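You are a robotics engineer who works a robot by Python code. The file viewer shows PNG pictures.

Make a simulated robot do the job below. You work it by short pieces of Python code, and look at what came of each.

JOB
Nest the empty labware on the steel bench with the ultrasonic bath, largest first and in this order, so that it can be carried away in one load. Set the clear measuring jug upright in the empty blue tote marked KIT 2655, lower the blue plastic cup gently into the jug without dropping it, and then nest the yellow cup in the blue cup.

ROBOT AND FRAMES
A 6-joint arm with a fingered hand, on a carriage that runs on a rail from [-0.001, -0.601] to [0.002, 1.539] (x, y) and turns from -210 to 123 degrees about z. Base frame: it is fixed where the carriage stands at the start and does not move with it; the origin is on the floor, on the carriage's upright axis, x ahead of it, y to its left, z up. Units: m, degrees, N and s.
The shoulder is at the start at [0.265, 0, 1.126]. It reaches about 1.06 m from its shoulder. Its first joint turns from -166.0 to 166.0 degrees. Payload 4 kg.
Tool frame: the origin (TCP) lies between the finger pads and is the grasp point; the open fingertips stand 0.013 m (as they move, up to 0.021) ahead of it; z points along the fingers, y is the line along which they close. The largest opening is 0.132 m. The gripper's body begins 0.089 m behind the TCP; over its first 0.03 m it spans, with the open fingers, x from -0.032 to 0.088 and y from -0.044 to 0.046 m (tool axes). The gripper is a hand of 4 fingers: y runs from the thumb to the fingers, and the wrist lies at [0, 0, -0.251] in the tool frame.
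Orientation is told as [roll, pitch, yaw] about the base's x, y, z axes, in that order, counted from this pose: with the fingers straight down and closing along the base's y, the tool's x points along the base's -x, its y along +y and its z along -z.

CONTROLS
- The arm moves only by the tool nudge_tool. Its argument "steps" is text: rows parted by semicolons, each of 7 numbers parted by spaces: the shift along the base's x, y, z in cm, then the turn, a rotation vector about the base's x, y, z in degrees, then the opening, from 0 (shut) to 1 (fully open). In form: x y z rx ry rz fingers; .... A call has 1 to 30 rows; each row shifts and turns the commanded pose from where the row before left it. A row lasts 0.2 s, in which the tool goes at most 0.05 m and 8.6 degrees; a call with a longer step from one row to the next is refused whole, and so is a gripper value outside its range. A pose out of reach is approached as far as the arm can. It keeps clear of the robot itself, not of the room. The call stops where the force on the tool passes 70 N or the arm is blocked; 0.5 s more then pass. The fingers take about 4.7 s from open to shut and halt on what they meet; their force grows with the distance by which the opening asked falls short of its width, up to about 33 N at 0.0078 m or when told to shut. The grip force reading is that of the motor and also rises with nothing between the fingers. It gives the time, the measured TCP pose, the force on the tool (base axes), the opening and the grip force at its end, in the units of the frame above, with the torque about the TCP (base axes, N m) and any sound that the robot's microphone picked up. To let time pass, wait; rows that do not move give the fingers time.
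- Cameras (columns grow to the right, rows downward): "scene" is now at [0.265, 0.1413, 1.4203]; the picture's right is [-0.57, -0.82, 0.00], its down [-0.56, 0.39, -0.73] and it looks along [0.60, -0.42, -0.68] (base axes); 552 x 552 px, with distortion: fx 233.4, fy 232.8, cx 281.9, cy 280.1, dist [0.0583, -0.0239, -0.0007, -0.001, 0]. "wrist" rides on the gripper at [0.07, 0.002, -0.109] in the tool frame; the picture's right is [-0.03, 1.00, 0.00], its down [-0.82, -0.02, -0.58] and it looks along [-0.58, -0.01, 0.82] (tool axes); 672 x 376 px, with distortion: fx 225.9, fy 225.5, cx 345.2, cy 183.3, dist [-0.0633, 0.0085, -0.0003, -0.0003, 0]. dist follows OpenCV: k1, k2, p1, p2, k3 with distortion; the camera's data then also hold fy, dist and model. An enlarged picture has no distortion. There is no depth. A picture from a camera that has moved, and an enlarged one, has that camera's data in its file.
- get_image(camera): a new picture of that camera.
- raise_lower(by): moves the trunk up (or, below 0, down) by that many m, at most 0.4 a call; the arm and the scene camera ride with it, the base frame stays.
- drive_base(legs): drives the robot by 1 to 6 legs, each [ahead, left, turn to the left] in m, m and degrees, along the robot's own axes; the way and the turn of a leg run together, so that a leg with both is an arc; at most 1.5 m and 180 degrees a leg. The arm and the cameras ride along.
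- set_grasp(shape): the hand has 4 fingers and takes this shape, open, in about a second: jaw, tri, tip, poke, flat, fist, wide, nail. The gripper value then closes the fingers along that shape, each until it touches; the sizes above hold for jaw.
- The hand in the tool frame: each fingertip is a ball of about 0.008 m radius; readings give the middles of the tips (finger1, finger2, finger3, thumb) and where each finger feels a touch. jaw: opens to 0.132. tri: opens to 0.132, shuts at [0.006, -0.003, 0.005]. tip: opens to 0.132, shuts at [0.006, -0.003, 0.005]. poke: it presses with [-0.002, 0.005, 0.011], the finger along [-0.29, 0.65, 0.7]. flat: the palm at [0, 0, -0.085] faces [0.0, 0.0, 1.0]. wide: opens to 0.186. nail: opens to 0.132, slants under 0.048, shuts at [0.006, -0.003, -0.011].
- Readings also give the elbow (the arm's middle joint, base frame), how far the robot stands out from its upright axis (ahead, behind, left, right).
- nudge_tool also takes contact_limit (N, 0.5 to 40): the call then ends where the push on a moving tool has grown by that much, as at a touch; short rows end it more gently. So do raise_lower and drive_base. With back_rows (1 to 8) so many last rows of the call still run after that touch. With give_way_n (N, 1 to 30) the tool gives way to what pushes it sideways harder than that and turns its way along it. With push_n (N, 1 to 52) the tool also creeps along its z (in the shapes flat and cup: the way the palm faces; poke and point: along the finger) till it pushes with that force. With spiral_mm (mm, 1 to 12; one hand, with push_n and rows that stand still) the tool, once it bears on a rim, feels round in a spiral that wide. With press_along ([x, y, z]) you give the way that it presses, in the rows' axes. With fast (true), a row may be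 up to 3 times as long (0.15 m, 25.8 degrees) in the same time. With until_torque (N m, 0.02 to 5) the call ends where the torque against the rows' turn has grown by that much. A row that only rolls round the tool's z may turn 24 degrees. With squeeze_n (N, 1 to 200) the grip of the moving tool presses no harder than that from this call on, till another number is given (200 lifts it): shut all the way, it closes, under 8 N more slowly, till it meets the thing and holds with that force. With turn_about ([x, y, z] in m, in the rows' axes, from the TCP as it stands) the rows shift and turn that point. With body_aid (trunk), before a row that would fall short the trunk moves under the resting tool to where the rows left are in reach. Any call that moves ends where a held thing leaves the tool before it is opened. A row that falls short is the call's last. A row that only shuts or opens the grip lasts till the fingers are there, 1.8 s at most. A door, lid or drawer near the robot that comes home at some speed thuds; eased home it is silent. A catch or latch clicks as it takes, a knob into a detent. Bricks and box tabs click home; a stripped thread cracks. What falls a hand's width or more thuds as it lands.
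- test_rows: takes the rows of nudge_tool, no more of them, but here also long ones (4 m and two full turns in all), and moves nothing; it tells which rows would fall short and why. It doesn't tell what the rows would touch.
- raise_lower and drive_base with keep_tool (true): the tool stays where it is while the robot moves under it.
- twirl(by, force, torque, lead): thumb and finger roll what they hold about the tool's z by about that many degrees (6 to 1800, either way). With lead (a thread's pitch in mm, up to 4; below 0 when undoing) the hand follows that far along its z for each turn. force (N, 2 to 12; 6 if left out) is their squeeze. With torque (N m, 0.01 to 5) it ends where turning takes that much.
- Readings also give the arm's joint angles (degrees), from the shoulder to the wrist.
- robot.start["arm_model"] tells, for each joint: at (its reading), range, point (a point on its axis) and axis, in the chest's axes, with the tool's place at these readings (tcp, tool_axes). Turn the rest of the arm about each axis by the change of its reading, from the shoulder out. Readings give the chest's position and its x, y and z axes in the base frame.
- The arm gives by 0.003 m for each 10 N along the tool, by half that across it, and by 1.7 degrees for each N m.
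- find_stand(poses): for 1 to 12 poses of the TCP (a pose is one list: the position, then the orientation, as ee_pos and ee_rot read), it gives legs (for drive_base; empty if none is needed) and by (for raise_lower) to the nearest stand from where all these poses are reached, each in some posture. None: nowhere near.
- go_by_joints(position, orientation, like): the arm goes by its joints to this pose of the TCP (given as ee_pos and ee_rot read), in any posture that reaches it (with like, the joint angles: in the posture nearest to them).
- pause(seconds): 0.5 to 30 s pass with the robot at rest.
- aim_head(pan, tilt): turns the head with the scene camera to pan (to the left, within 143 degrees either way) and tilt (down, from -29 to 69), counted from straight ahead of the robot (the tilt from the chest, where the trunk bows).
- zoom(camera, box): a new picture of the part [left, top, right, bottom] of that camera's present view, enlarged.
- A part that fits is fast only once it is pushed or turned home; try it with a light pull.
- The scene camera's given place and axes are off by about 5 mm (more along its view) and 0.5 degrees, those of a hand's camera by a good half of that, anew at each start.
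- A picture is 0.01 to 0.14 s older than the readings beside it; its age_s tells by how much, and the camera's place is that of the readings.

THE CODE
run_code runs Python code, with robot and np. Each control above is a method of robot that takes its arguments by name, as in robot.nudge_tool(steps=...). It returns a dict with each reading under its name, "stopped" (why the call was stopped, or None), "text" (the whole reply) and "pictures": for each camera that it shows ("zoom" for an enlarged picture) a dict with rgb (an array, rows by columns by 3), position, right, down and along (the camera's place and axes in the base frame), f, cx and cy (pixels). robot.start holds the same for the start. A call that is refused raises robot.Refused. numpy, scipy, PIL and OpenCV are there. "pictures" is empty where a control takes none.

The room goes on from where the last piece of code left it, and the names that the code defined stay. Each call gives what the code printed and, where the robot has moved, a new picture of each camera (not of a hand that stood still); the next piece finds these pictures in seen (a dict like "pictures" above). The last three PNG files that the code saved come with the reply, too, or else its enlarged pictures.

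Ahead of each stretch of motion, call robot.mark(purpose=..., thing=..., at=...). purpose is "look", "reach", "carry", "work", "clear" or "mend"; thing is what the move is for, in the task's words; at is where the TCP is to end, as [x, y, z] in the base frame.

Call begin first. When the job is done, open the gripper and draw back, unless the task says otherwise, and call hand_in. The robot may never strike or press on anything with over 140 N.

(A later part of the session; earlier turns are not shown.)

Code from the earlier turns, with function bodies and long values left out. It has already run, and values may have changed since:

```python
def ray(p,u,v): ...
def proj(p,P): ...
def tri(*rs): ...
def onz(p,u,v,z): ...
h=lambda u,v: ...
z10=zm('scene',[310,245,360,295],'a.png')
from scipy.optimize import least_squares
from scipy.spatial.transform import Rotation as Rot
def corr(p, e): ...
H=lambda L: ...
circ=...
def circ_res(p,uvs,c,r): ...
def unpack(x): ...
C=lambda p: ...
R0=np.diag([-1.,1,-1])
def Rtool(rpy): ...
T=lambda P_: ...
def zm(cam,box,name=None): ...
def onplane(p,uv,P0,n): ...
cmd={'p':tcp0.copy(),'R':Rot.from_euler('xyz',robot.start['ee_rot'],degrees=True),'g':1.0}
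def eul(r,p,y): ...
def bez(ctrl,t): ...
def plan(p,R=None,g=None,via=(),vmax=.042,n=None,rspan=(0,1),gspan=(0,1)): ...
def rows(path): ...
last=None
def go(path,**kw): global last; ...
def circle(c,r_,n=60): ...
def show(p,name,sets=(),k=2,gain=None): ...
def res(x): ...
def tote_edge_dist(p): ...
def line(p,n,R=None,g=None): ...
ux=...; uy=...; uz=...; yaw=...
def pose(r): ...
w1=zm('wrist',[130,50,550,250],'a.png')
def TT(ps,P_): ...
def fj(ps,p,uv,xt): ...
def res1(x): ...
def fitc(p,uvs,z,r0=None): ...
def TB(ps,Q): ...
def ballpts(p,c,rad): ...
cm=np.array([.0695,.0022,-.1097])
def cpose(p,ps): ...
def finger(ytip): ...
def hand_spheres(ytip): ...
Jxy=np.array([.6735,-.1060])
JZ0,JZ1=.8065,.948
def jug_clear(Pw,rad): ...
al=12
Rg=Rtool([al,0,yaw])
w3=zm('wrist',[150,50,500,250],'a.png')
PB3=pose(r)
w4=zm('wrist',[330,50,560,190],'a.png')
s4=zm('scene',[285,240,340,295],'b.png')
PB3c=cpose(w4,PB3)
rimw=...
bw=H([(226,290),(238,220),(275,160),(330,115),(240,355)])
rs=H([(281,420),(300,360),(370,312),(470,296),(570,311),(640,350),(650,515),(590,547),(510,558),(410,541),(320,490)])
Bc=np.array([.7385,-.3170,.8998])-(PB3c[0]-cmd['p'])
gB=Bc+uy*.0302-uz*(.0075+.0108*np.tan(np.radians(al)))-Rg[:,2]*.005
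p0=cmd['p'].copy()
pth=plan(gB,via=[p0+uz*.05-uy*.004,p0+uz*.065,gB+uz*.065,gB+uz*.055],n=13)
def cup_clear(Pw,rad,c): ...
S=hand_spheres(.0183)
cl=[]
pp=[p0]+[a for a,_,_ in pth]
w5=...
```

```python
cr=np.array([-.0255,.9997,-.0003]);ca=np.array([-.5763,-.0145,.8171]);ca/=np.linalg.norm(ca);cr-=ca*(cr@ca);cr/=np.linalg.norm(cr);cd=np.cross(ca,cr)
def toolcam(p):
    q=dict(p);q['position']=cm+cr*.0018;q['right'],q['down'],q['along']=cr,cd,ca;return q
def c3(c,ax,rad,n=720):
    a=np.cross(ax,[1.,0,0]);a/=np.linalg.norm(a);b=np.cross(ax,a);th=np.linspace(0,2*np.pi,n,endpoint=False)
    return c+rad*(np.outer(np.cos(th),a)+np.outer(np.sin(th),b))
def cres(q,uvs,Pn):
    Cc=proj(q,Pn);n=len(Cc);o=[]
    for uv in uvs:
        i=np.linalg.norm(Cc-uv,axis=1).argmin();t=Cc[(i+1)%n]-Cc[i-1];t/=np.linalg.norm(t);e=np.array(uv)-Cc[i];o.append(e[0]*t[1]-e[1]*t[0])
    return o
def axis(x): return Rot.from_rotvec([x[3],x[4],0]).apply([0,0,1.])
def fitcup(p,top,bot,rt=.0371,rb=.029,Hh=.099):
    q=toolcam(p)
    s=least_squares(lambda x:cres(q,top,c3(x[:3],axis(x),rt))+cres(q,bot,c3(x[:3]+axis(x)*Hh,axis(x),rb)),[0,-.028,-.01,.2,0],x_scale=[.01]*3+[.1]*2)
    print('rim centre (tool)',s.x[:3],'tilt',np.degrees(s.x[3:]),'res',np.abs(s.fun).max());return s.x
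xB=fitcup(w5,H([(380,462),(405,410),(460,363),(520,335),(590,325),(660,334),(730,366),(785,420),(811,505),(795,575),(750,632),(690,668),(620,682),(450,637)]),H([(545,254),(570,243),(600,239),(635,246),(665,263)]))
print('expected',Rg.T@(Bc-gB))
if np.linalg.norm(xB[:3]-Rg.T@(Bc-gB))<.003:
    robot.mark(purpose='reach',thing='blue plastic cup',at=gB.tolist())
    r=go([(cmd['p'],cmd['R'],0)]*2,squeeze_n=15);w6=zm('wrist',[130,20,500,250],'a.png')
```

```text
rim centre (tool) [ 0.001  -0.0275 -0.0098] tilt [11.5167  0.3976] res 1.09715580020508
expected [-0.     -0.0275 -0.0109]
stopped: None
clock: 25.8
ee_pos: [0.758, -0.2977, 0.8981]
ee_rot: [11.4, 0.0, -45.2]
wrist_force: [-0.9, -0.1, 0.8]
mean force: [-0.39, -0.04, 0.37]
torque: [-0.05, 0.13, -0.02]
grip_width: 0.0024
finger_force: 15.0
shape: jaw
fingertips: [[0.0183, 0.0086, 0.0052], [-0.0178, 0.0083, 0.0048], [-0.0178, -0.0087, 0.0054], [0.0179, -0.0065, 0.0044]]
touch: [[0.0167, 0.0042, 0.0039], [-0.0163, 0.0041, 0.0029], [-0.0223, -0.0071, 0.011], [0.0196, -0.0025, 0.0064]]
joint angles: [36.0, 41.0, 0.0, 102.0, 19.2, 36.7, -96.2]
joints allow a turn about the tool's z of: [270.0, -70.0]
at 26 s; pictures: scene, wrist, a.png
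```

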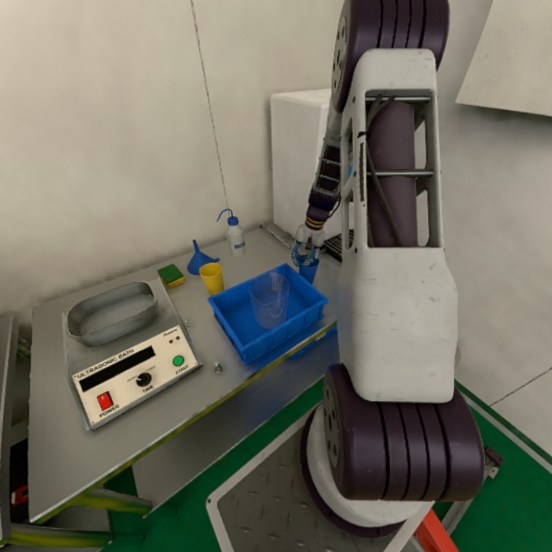

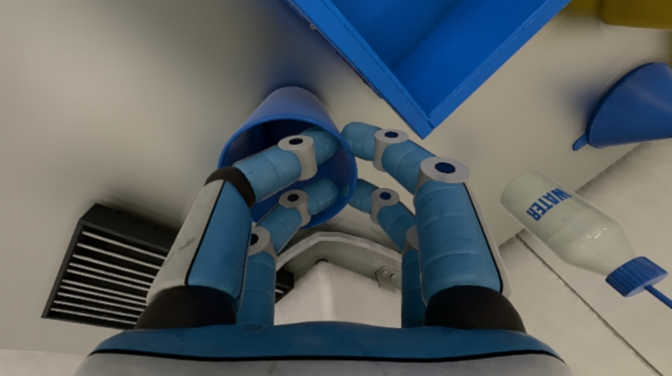

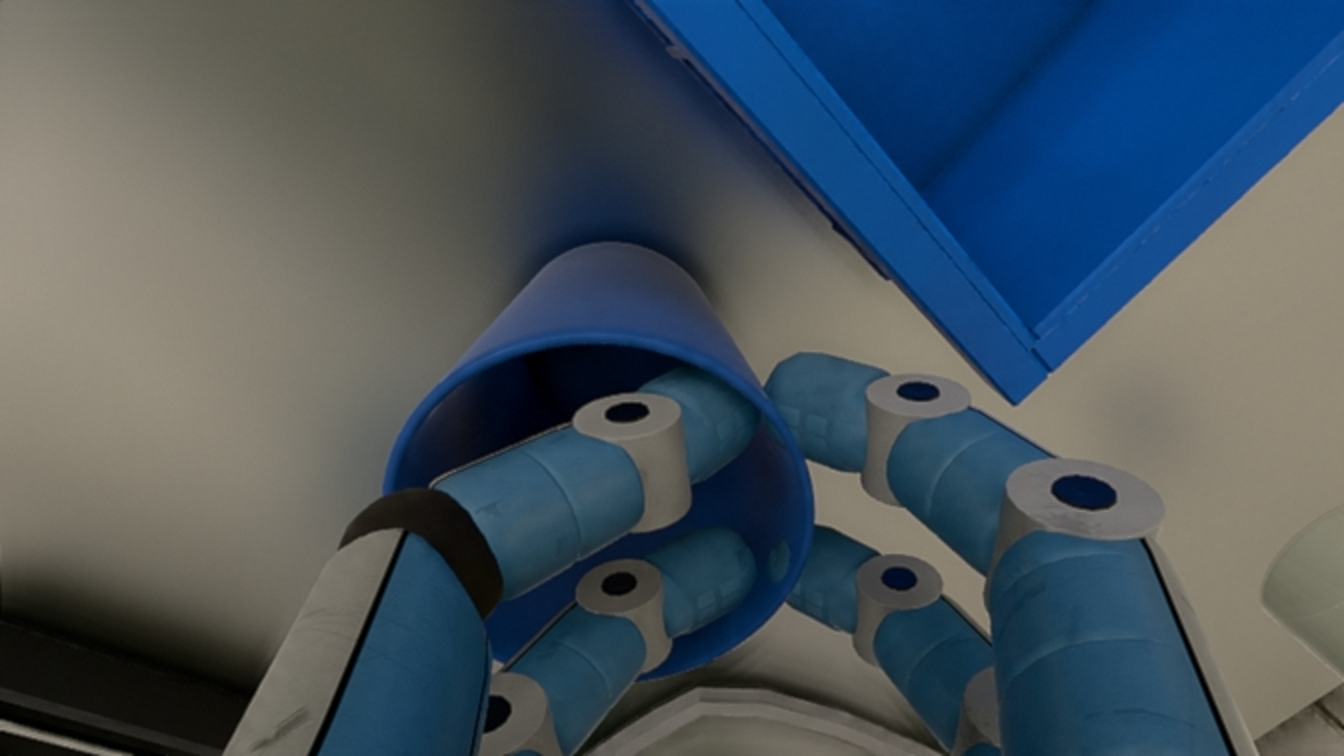

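```python
th=20
Rp=Rtool([th,0,yaw]);cT=np.r_[c3(xB[:3],axis(xB),.0373,60),c3(xB[:3]+axis(xB)*.1,axis(xB),.029,60)]
hvJ=np.r_[Jxy,1.058]+uy*.014
p0=cmd['p'].copy()
pth=plan(hvJ,eul(th,0,yaw),0,via=[p0+uz*.14,p0+uz*.23,hvJ+[.01,-.04,.05]],rspan=(.3,.9),vmax=.033)
ok=True
for a,b,_ in pth:
    cw=cT@(b.as_matrix()@R0).T+a;low=cw[:,2].min();ym=cw[60:,1].max();print(a,round(low,3),round(ym,3))
    if (ym>-.265 and low<.905) or (ym>-.2 and low<.953): ok=False
t=robot.test_rows(steps=rows(pth+[(np.r_[Jxy,.908]+uy*.015,eul(th,0,yaw),0)]))['text'];print(t,ok)
if ok and t.startswith('every'):
    robot.mark(purpose='carry',thing='blue plastic cup',at=(np.r_[Jxy,.909]+uy*.015).tolist())
    r=go(pth);PB5=pose(r);w7=zm('wrist',[130,20,500,250],'a.png');s7=zm('scene',[225,205,330,335],'b.png')
```

```text
[ 0.7577 -0.2977  0.8989] 0.802 -0.287
[ 0.7577 -0.2977  0.9105] 0.814 -0.287
[ 0.7576 -0.2975  0.9299] 0.833 -0.287
[ 0.7573 -0.2967  0.9571] 0.861 -0.286
[ 0.7563 -0.294   0.9879] 0.891 -0.284
[ 0.7539 -0.288   1.0183] 0.921 -0.277
[ 0.7494 -0.2765  1.0467] 0.949 -0.264
[ 0.7421 -0.2578  1.0701] 0.971 -0.244
[ 0.7324 -0.2329  1.0855] 0.986 -0.218
[ 0.7217 -0.2047  1.0925] 0.992 -0.189
[ 0.7108 -0.1757  1.0928] 0.991 -0.158
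[ 0.7002 -0.147   1.0874] 0.985 -0.128
[ 0.6918 -0.123   1.0782] 0.975 -0.103
[ 0.6866 -0.1071  1.0685] 0.965 -0.087
[ 0.6841 -0.0986  1.0609] 0.958 -0.079
[ 0.6834 -0.0961  1.058 ] 0.955 -0.076
every row is in reach
fingertips at the last pose, as now bent (base frame): [[0.679, -0.075, 0.907], [0.704, -0.1, 0.907], [0.692, -0.112, 0.901], [0.668, -0.086, 0.902]] True
stopped: None
clock: 29.5
ee_pos: [0.6832, -0.0961, 1.0588]
ee_rot: [20.0, 0.2, -44.8]
wrist_force: [0.4, -0.5, -0.8]
torque: [0.01, -0.02, 0.02]
grip_width: 0.0024
finger_force: 15.2
shape: jaw
fingertips: [[0.0178, 0.0086, 0.0038], [-0.0184, 0.0078, 0.0035], [-0.0178, -0.0087, 0.0054], [0.0179, -0.0065, 0.0044]]
touch: [[0.0156, 0.0034, 0.0036], [-0.0174, 0.0029, 0.0043], [-0.0235, -0.0061, 0.0068], [0.0211, -0.0026, 0.0051]]
joint angles: [23.6, 8.5, 0.0, 127.8, 29.6, 40.2, -91.0]
joints allow a turn about the tool's z of: [260.0, -80.0]
at 29 s; pictures: scene, wrist, a.png, b.png
```

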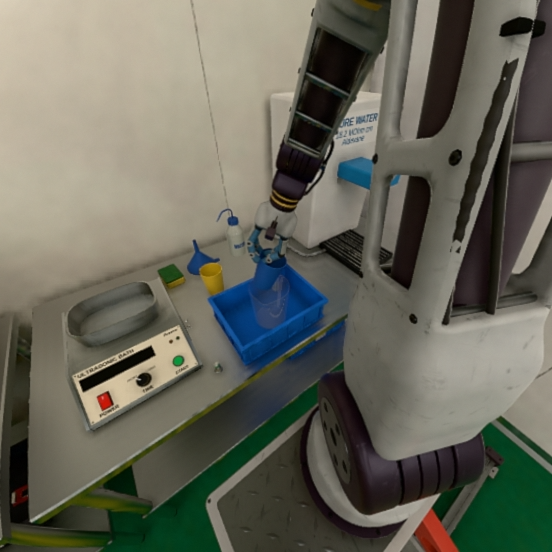

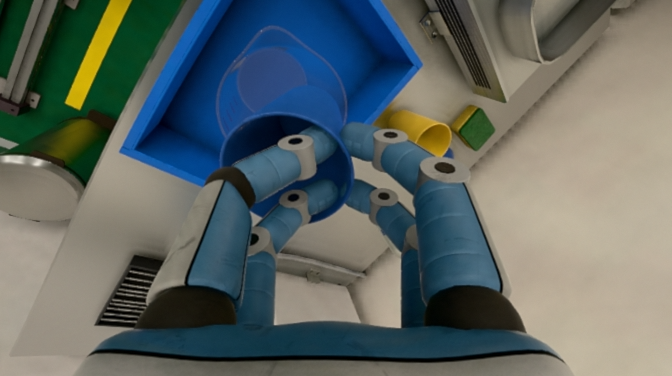

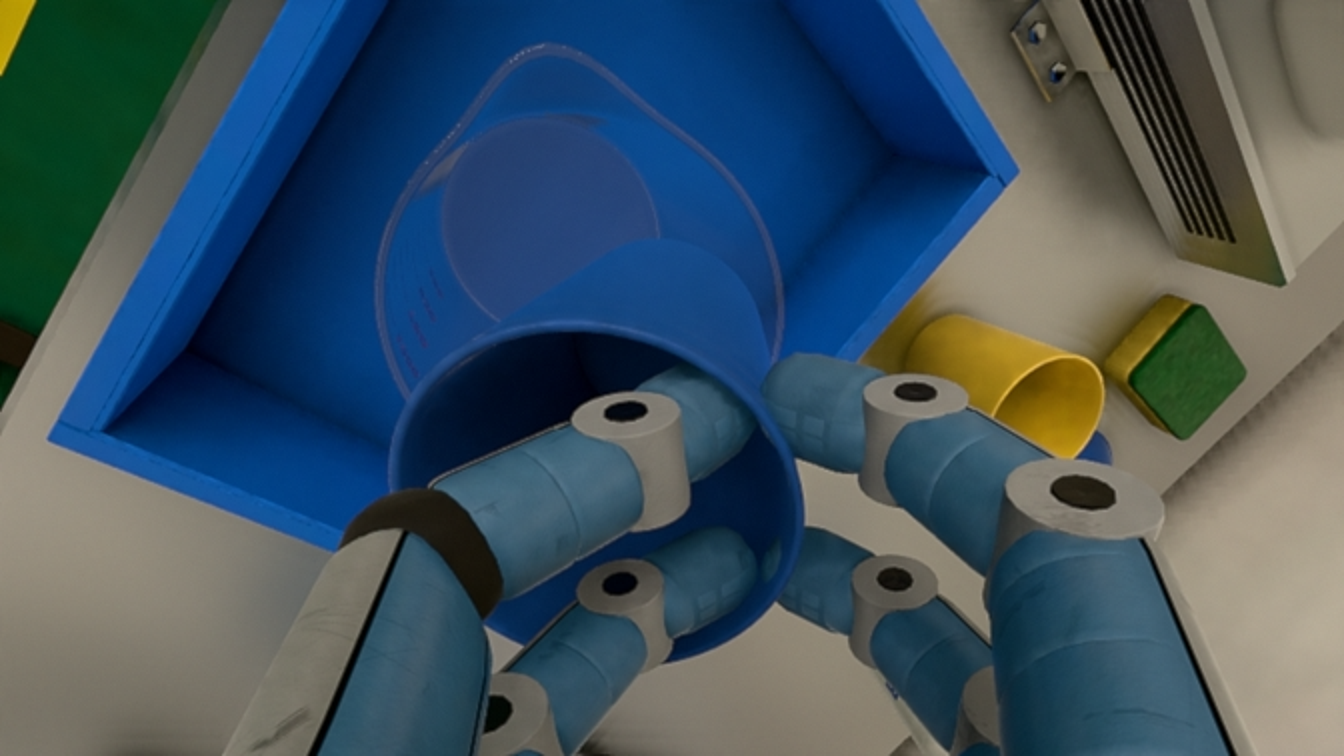

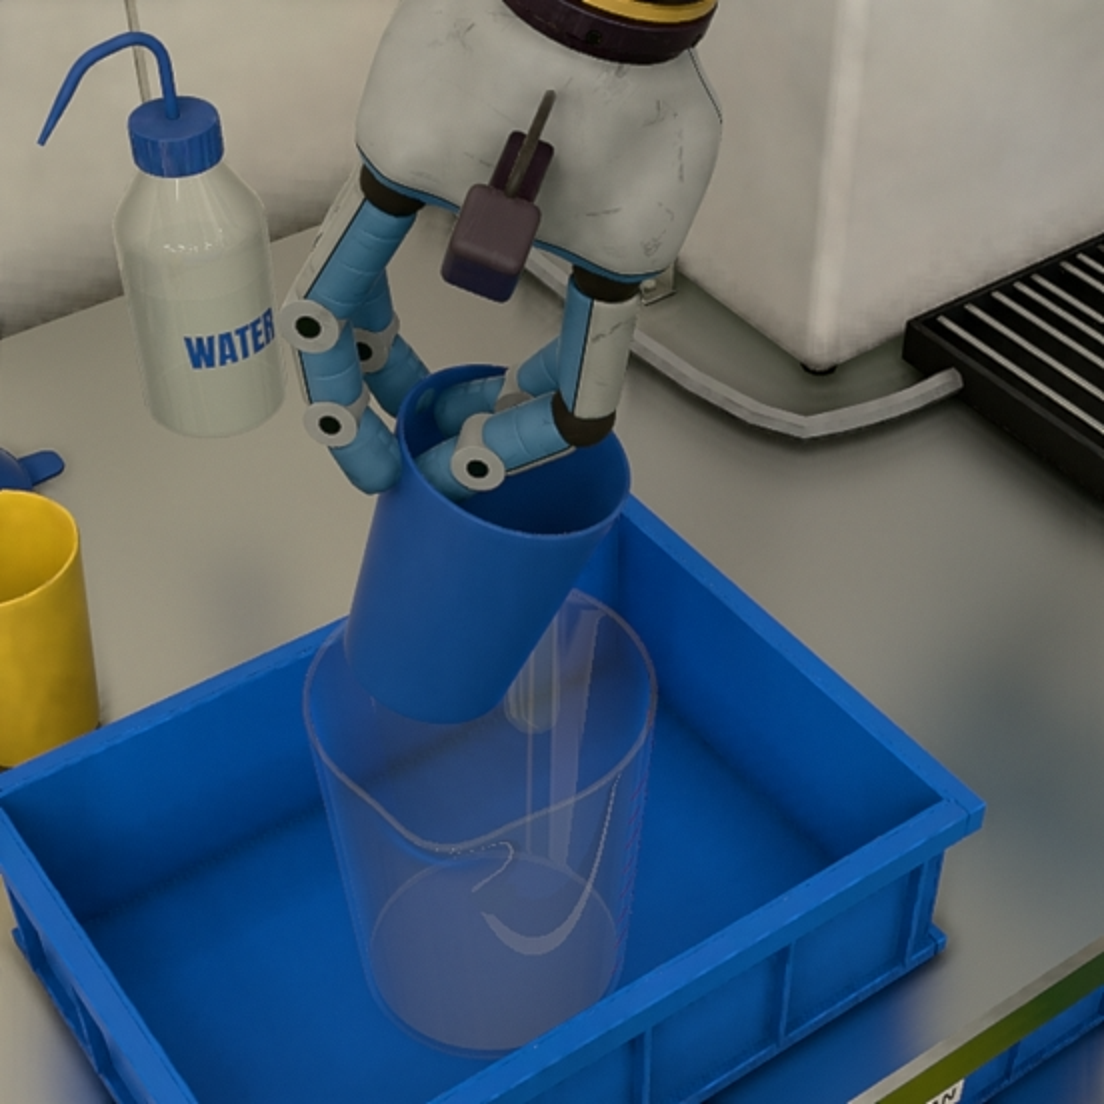

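```python
xB2=fitcup(w7,H([(388,470),(400,412),(440,362),(500,330),(570,319),(640,328),(710,358),(765,405),(804,500),(795,565),(760,620),(690,658),(510,640)]),H([(625,246),(660,238),(700,247),(735,273),(752,300)]))
PB5c=cpose(w7,PB5);print(PB5c[0],cmd['p'])
print('jug',fitc(w7,H([(374,290),(382,235),(385,360),(400,392),(785,310),(777,250),(750,197)]),.948))
print('jugfloor',fitc(w7,H([(441,215),(455,165),(460,280),(490,315),(655,210),(635,168)]),.8065))
print('jug scene',fitc(s7,H([(303,695),(318,645),(318,755),(658,695),(640,640),(600,603),(640,752)]),.948))
show(s7,'b.png',[TB(PB5c,c3(xB2[:3],axis(xB2),.0371,60)),TB(PB5c,c3(xB2[:3]+axis(xB2)*.099,axis(xB2),.029,60)),circle([*Jxy,.948],.06)])
print(fj(PB5c,w7,(916,392),.0258),fj(PB5c,w7,(1083,492),.0268),fj(PB5c,w7,(894,579),-.0102),finger(.0088))
def best_fit(xc,ths,ytip=.009,Hh=.1):
    cT=np.r_[c3(xc[:3],axis(xc),.0371,60),c3(xc[:3]+axis(xc)*Hh,axis(xc),.029,60)];S=hand_spheres(ytip)
    for th_ in ths:
        Rp=Rtool([th_,0,yaw]);cw=cT@Rp.T;z0=JZ0-cw[:,2].min();best=None
        for s in np.arange(-.01,.04,.0005):
            p=np.r_[Jxy,z0]+uy*s
            a=min(jug_clear(S[:,:3]@Rp.T+p+uz*dz,S[:,3]).min() for dz in (0,.01,.02,.03));b=jug_clear(cw[:60]+p,0).min();c_=jug_clear(cw[60:]+p,0).min()
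            if best is None or min(a,b,c_)>best[0]: best=(min(a,b,c_),a,b,c_,s,z0,(cw[60:].mean(0)+p-np.r_[Jxy,0])@uy)
        print(th_,np.array(best))
best_fit(xB2,(8,10,12,14,16,18,20))
```

```text
rim centre (tool) [ 0.0008 -0.0296 -0.0055] tilt [ 0.9947 -0.359 ] res 1.071107950411001
[ 0.6837 -0.0963  1.058 ] [ 0.6834 -0.0961  1.058 ]
jug (array([ 0.6721, -0.1062,  0.0604]), np.float64(0.0003306544182142268))
jugfloor (array([ 0.6709, -0.1054,  0.0482]), np.float64(0.00019733964657114855))
jug scene (array([ 0.6723, -0.1059,  0.0601]), np.float64(0.0009311903558765766))
[ 0.0258  0.0244 -0.0093] [ 0.0268  0.0385 -0.0413] [-0.0102  0.0234 -0.0109] [[ 0.03   -0.089 ]
 [ 0.0392 -0.0409]
 [ 0.0251 -0.0094]
 [ 0.0088  0.005 ]]
8 [ 0.0005  0.0005  0.0006  0.0138  0.0125  0.908  -0.0054]
10 [ 0.0018  0.0018  0.0021  0.0189  0.014   0.9095 -0.0004]
12 [0.0028 0.003  0.0028 0.0168 0.0145 0.911  0.0035]
14 [0.0038 0.0038 0.0041 0.0127 0.0155 0.9123 0.008 ]
16 [0.0048 0.0048 0.0049 0.0091 0.016  0.9135 0.0119]
18 [0.0056 0.0057 0.0058 0.0056 0.0165 0.9145 0.0159]
20 [0.0042 0.0062 0.0042 0.0045 0.0145 0.9155 0.0174]
at 29 s; pictures: b.png
```

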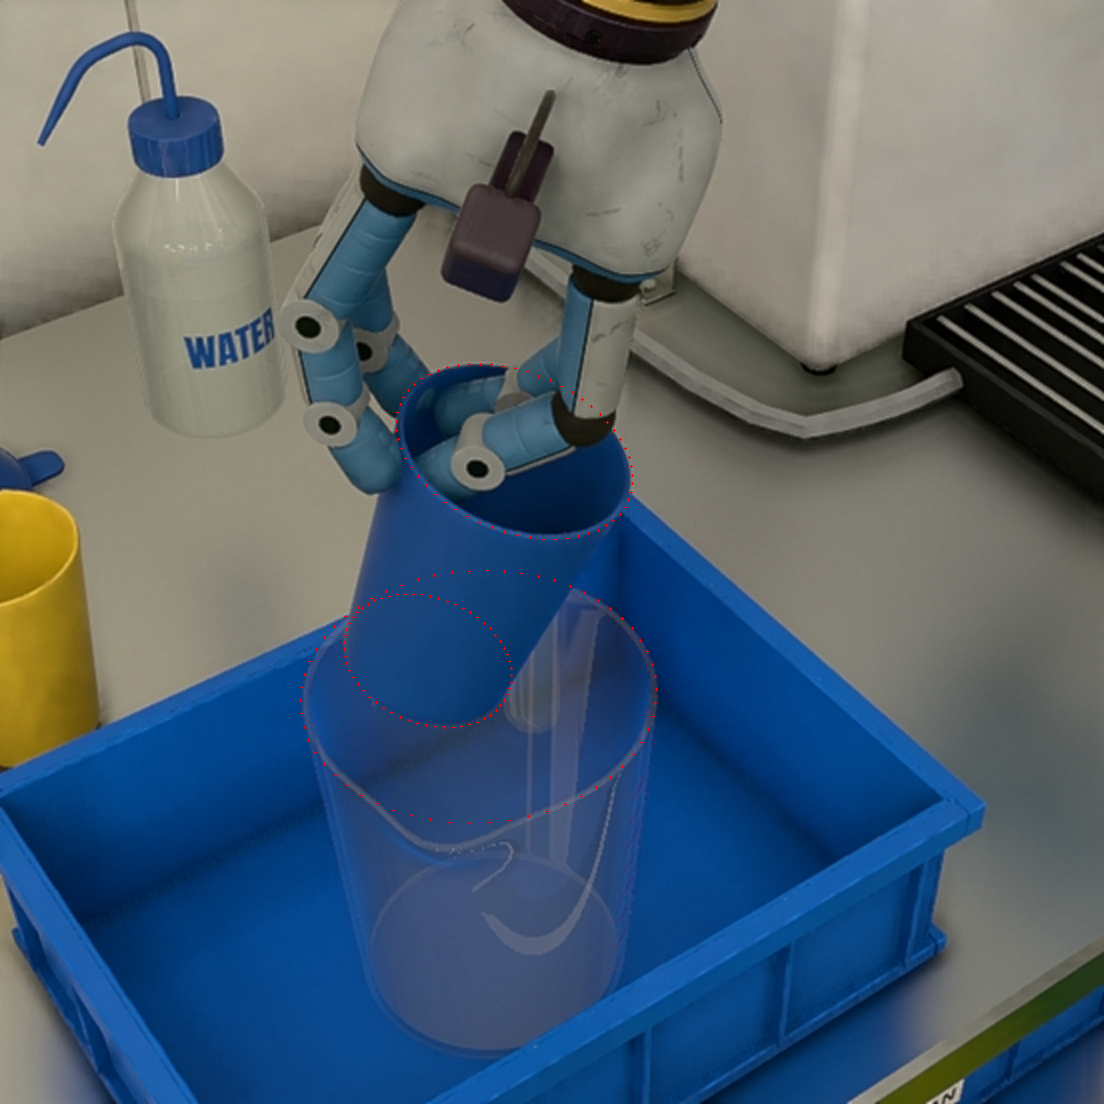

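```python
Jxy=np.array([.6723,-.1056]);th=12
tg=np.r_[Jxy,.936]+uy*.014+ux*.0005
robot.mark(purpose='carry',thing='blue plastic cup',at=[tg[0],tg[1],.911])
r=go(plan(tg,eul(th,0,yaw),0,n=9,rspan=(0,.55)));PB6=pose(r);w8=zm('wrist',[90,0,530,280],'a.png');s8=zm('scene',[230,250,315,335],'b.png')
```

```text
stopped: None
clock: 31.7
ee_pos: [0.6827, -0.0954, 0.9366]
ee_rot: [11.8, -0.2, -45.0]
wrist_force: [-0.1, -0.2, -1.1]
torque: [0.01, 0.0, -0.05]
grip_width: 0.0028
finger_force: 15.0
shape: jaw
fingertips: [[0.0178, 0.0086, 0.0038], [-0.0184, 0.0078, 0.0035], [-0.0178, -0.0087, 0.0038], [0.0179, -0.0065, 0.0044]]
touch: [[0.0163, 0.0041, 0.0042], [-0.0161, 0.0027, 0.004], [-0.0235, -0.0055, 0.0068], [0.0205, -0.0034, 0.0051]]
joint angles: [19.0, 22.5, 0.0, 131.1, 27.3, 23.3, -88.9]
joints allow a turn about the tool's z of: [260.0, -80.0]
at 32 s; pictures: scene, wrist, a.png, b.png
```

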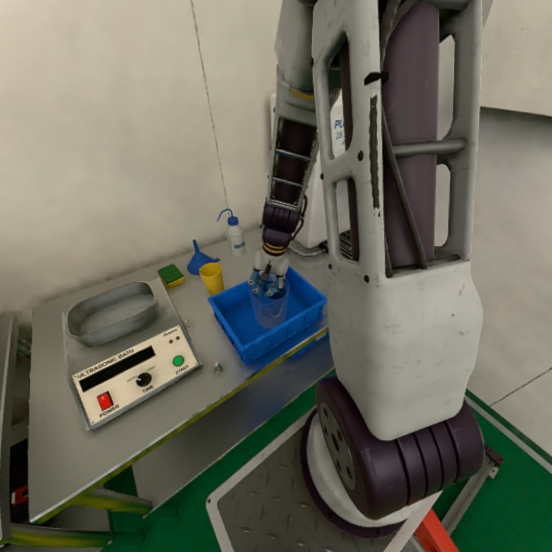

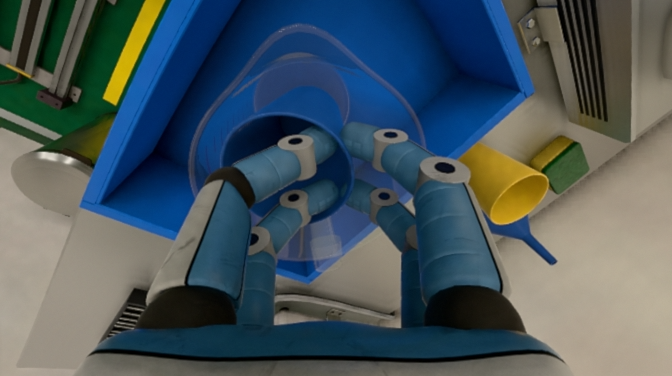

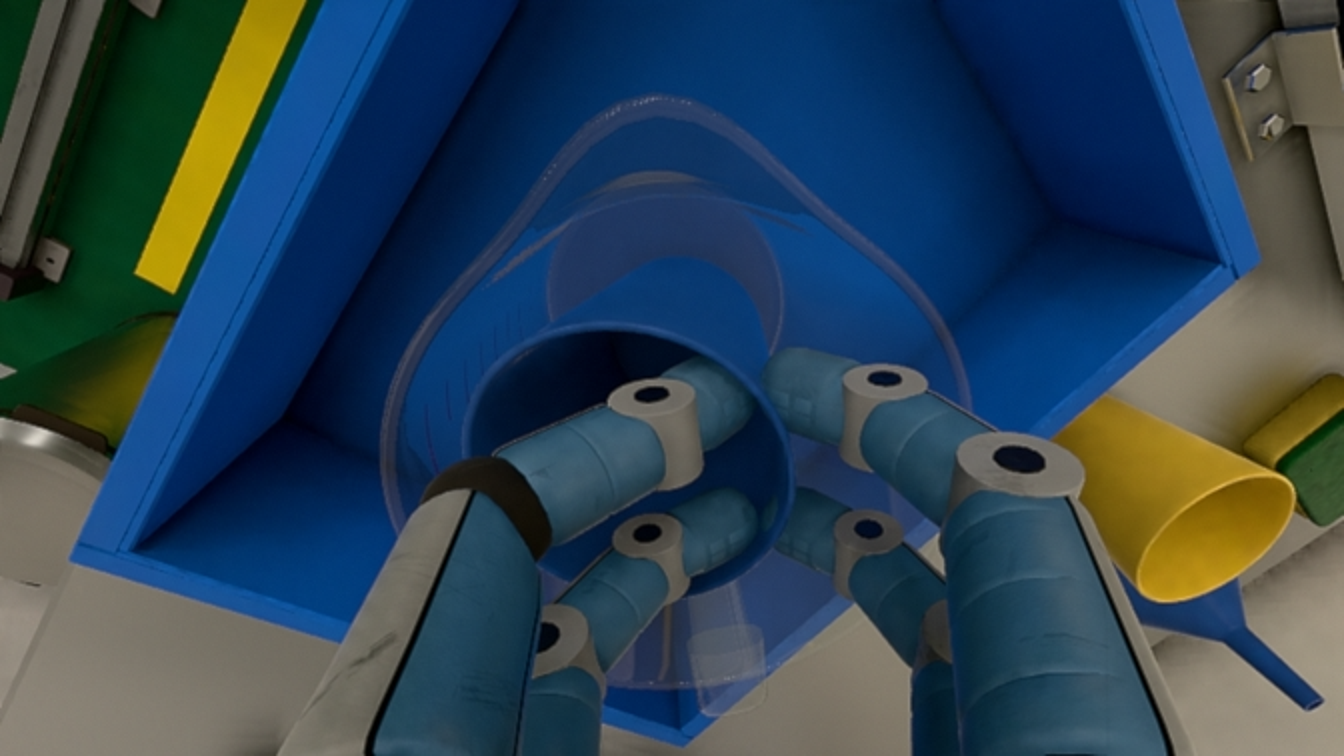

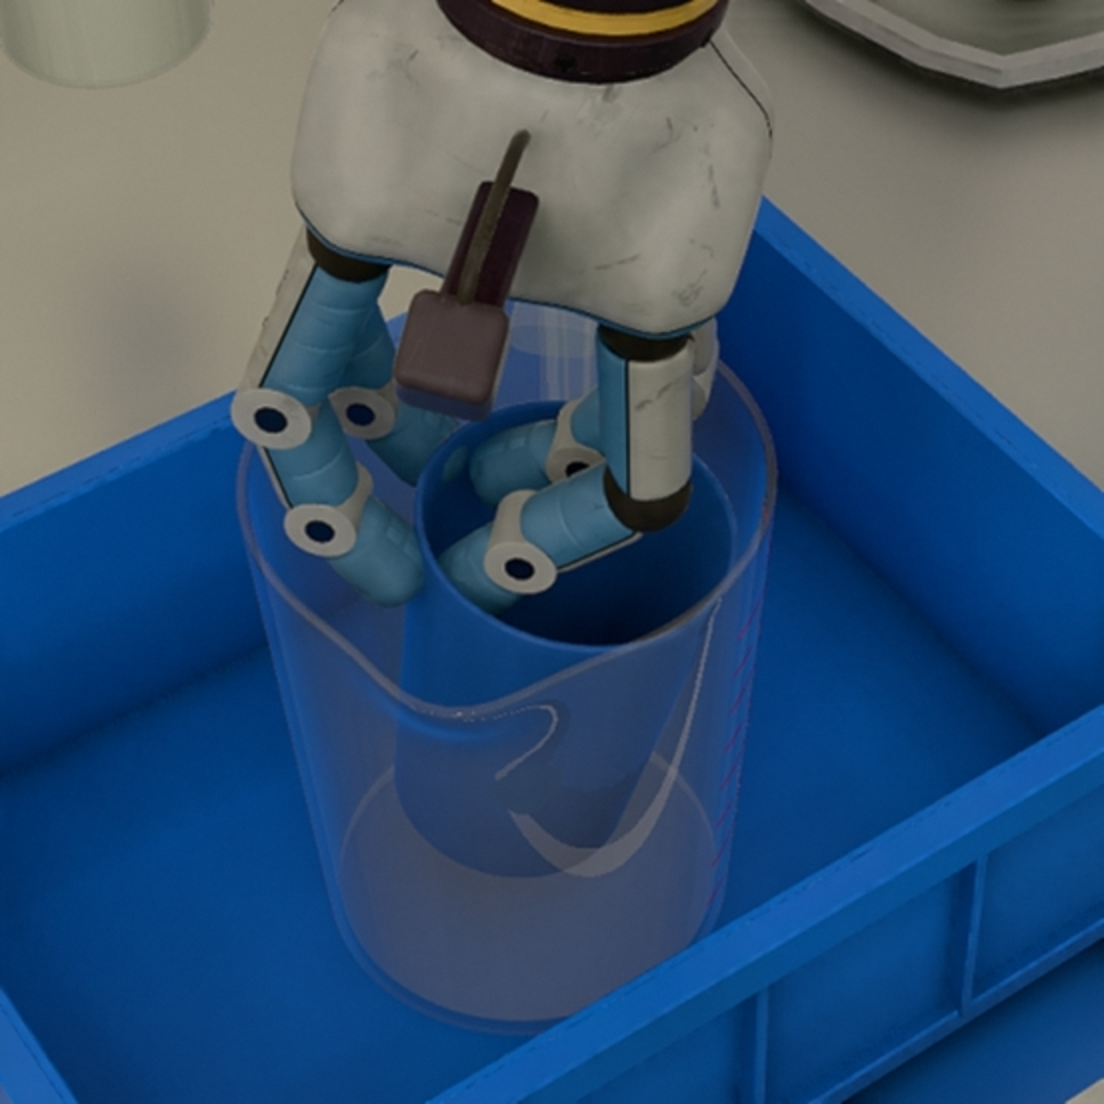

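```python
xB3=fitcup(w8,H([(461,435),(472,390),(505,351),(550,328),(605,320),(665,329),(720,354),(765,393),(795,470),(785,525),(750,570),(700,593)]),H([(660,263),(687,257),(715,265),(742,285)]))
PB6c=cpose(w8,PB6);print(PB6c[0],cmd['p'])
jf=fitc(w8,H([(379,440),(392,375),(422,322),(385,500),(970,400),(957,345),(925,295),(620,690),(790,660),(830,635)]),.948);print('jug',jf)
print('jugfloor',fitc(w8,H([(547,285),(555,245),(783,295),(772,250),(775,340)]),.8065))
Jxy=jf[0][:2]-(PB6c[0]-cmd['p'])[:2];print(Jxy,'now s',(cmd['p'][:2]-Jxy)@uy[:2],(cmd['p'][:2]-Jxy)@ux[:2])
best_fit(xB3,(8,10,12,14),Hh=.098)
```

```text
rim centre (tool) [ 0.0007 -0.0299 -0.0053] tilt [ 0.0568 -0.84  ] res 1.0763176952289235
[ 0.6837 -0.0958  0.936 ] [ 0.6826 -0.0961  0.936 ]
jug (array([ 0.6729, -0.1059,  0.0597]), np.float64(0.00258294515965405))
jugfloor (array([ 0.6722, -0.1042,  0.048 ]), np.float64(0.00020509825731888226))
[ 0.6717 -0.1062] now s 0.014813865144313418 0.0004940710138185255
8 [-0.0002 -0.0002  0.0002  0.0149  0.0125  0.9065 -0.0043]
10 [0.0013 0.0016 0.0013 0.0186 0.0135 0.908  0.    ]
12 [0.0025 0.0028 0.0025 0.016  0.0145 0.9094 0.0044]
14 [0.0035 0.0035 0.0038 0.012  0.0155 0.9107 0.0088]
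at 32 s; pictures: none, as the robot has not moved
```

```python
robot.mark(purpose='carry',thing='blue plastic cup',at=[tg[0],tg[1],.909])
xy=cmd['p'][:2]-uy[:2]*.0003
r=go([(np.r_[xy,z],cmd['R'],0) for z in (.931,.926,.921,.917,.914,.912,.910,.9085,.907,.9055)],contact_limit=1.5)
PB7=pose(r);w9=zm('wrist',[90,0,530,280],'a.png');s9=zm('scene',[230,250,315,335],'b.png')
```

```text
stopped: stopped in row 9: the force on the tool changed by as much as was asked; the commanded pose now lies on the row's line, as far along as the tool got
clock: 33.9
ee_pos: [0.6828, -0.0969, 0.9109]
ee_rot: [11.7, -0.2, -44.9]
wrist_force: [0.8, -0.2, 0.6]
torque: [-0.01, 0.0, 0.02]
grip_width: 0.0027
finger_force: 15.0
shape: jaw
fingertips: [[0.0178, 0.0086, 0.0038], [-0.0184, 0.0078, 0.0035], [-0.0178, -0.0087, 0.0038], [0.0179, -0.0065, 0.0044]]
touch: [[0.0163, 0.0042, 0.0037], [-0.0173, 0.0028, 0.004], [-0.0231, -0.0058, 0.0076], [0.0205, -0.0033, 0.0045]]
joint angles: [19.0, 26.0, 0.0, 131.4, 31.9, 20.1, -93.9]
joints allow a turn about the tool's z of: [260.0, -80.0]
stopped in row 9: the force on the tool changed by as much as was asked; the commanded pose now lies on the row's line, as far along as the tool got
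at 34 s; pictures: scene, wrist, a.png, b.png
```

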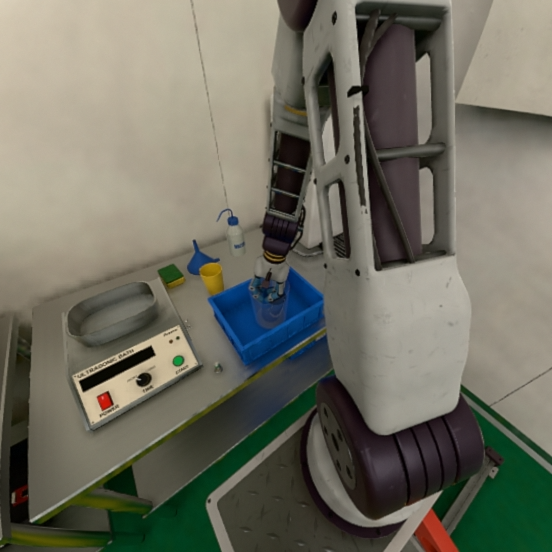

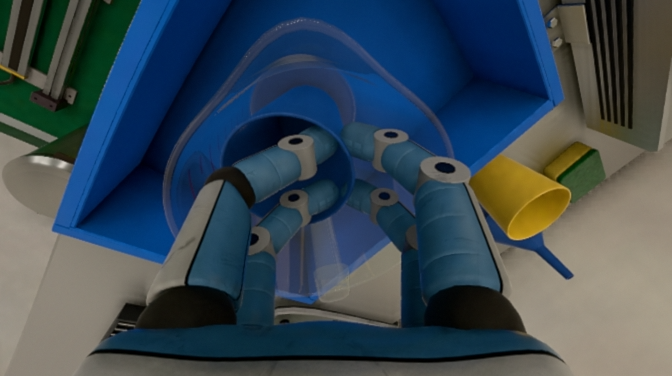

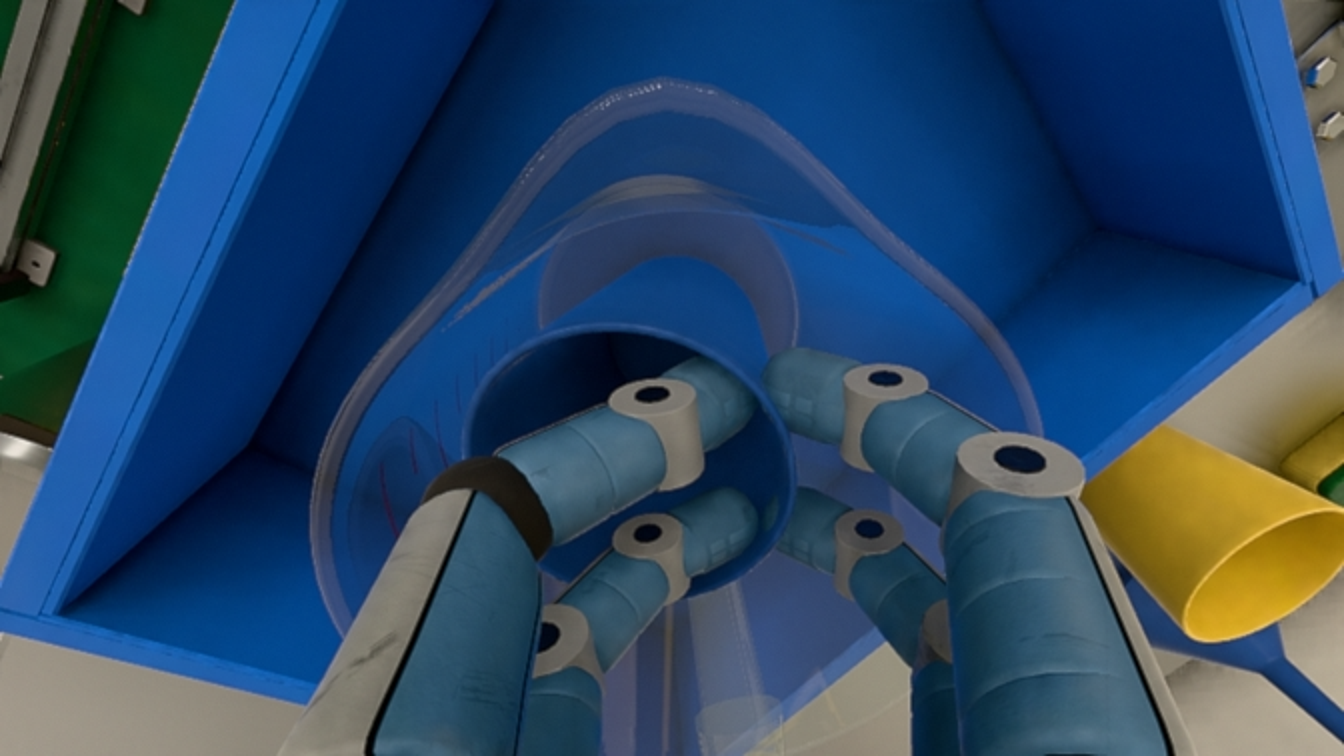

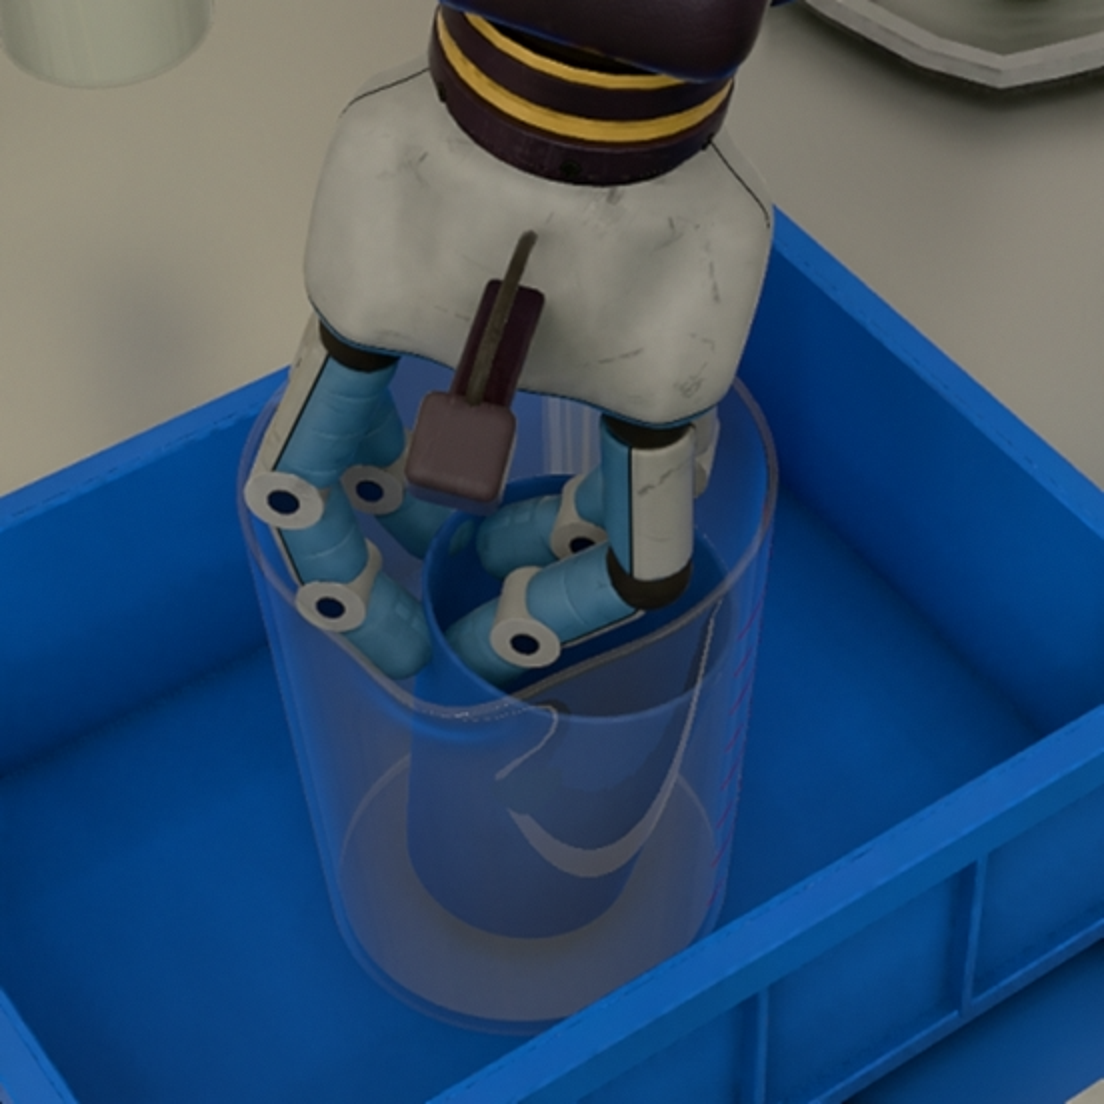

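```python
p0=cmd['p'].copy();Rr=cmd['R'];g=.095
robot.mark(purpose='clear',thing='blue plastic cup',at=[p0[0],p0[1],.985])
pth=[(p0-uy*.0005,Rr,.045),(p0-uy*.002,Rr,g),(p0-uy*.003,Rr,g)]
pth+=[(p0+uy*s+uz*z,Rr,g) for s,z in [(-.003,.002),(-.0025,.005),(-.002,.008),(-.0015,.011),(-.001,.0135),(-.0005,.016),(0,.0185),(0,.022),(0,.029),(0,.041),(0,.058),(0,.072)]]
r=go(pth);PB8=pose(r);w10=zm('wrist',[130,10,470,230],'a.png');s10=zm('scene',[230,250,315,335],'b.png');w11=zm('wrist',[400,110,570,230],'c.png')
```

```text
stopped: None
clock: 37.4
ee_pos: [0.6817, -0.0953, 0.9825]
ee_rot: [11.8, -0.2, -44.9]
wrist_force: [-0.3, 0.1, 0.0]
torque: [0.0, 0.01, -0.01]
grip_width: 0.0141
finger_force: 0.2
shape: jaw
fingertips: [[0.0184, 0.0138, 0.0046], [-0.0177, 0.0141, 0.0054], [-0.0175, -0.0135, 0.0054], [0.0175, -0.0145, 0.0051]]
joint angles: [19.0, 16.7, 0.0, 129.6, 21.3, 30.0, -82.2]
joints allow a turn about the tool's z of: [250.0, -90.0]
at 37 s; pictures: scene, wrist, a.png, b.png, c.png
```

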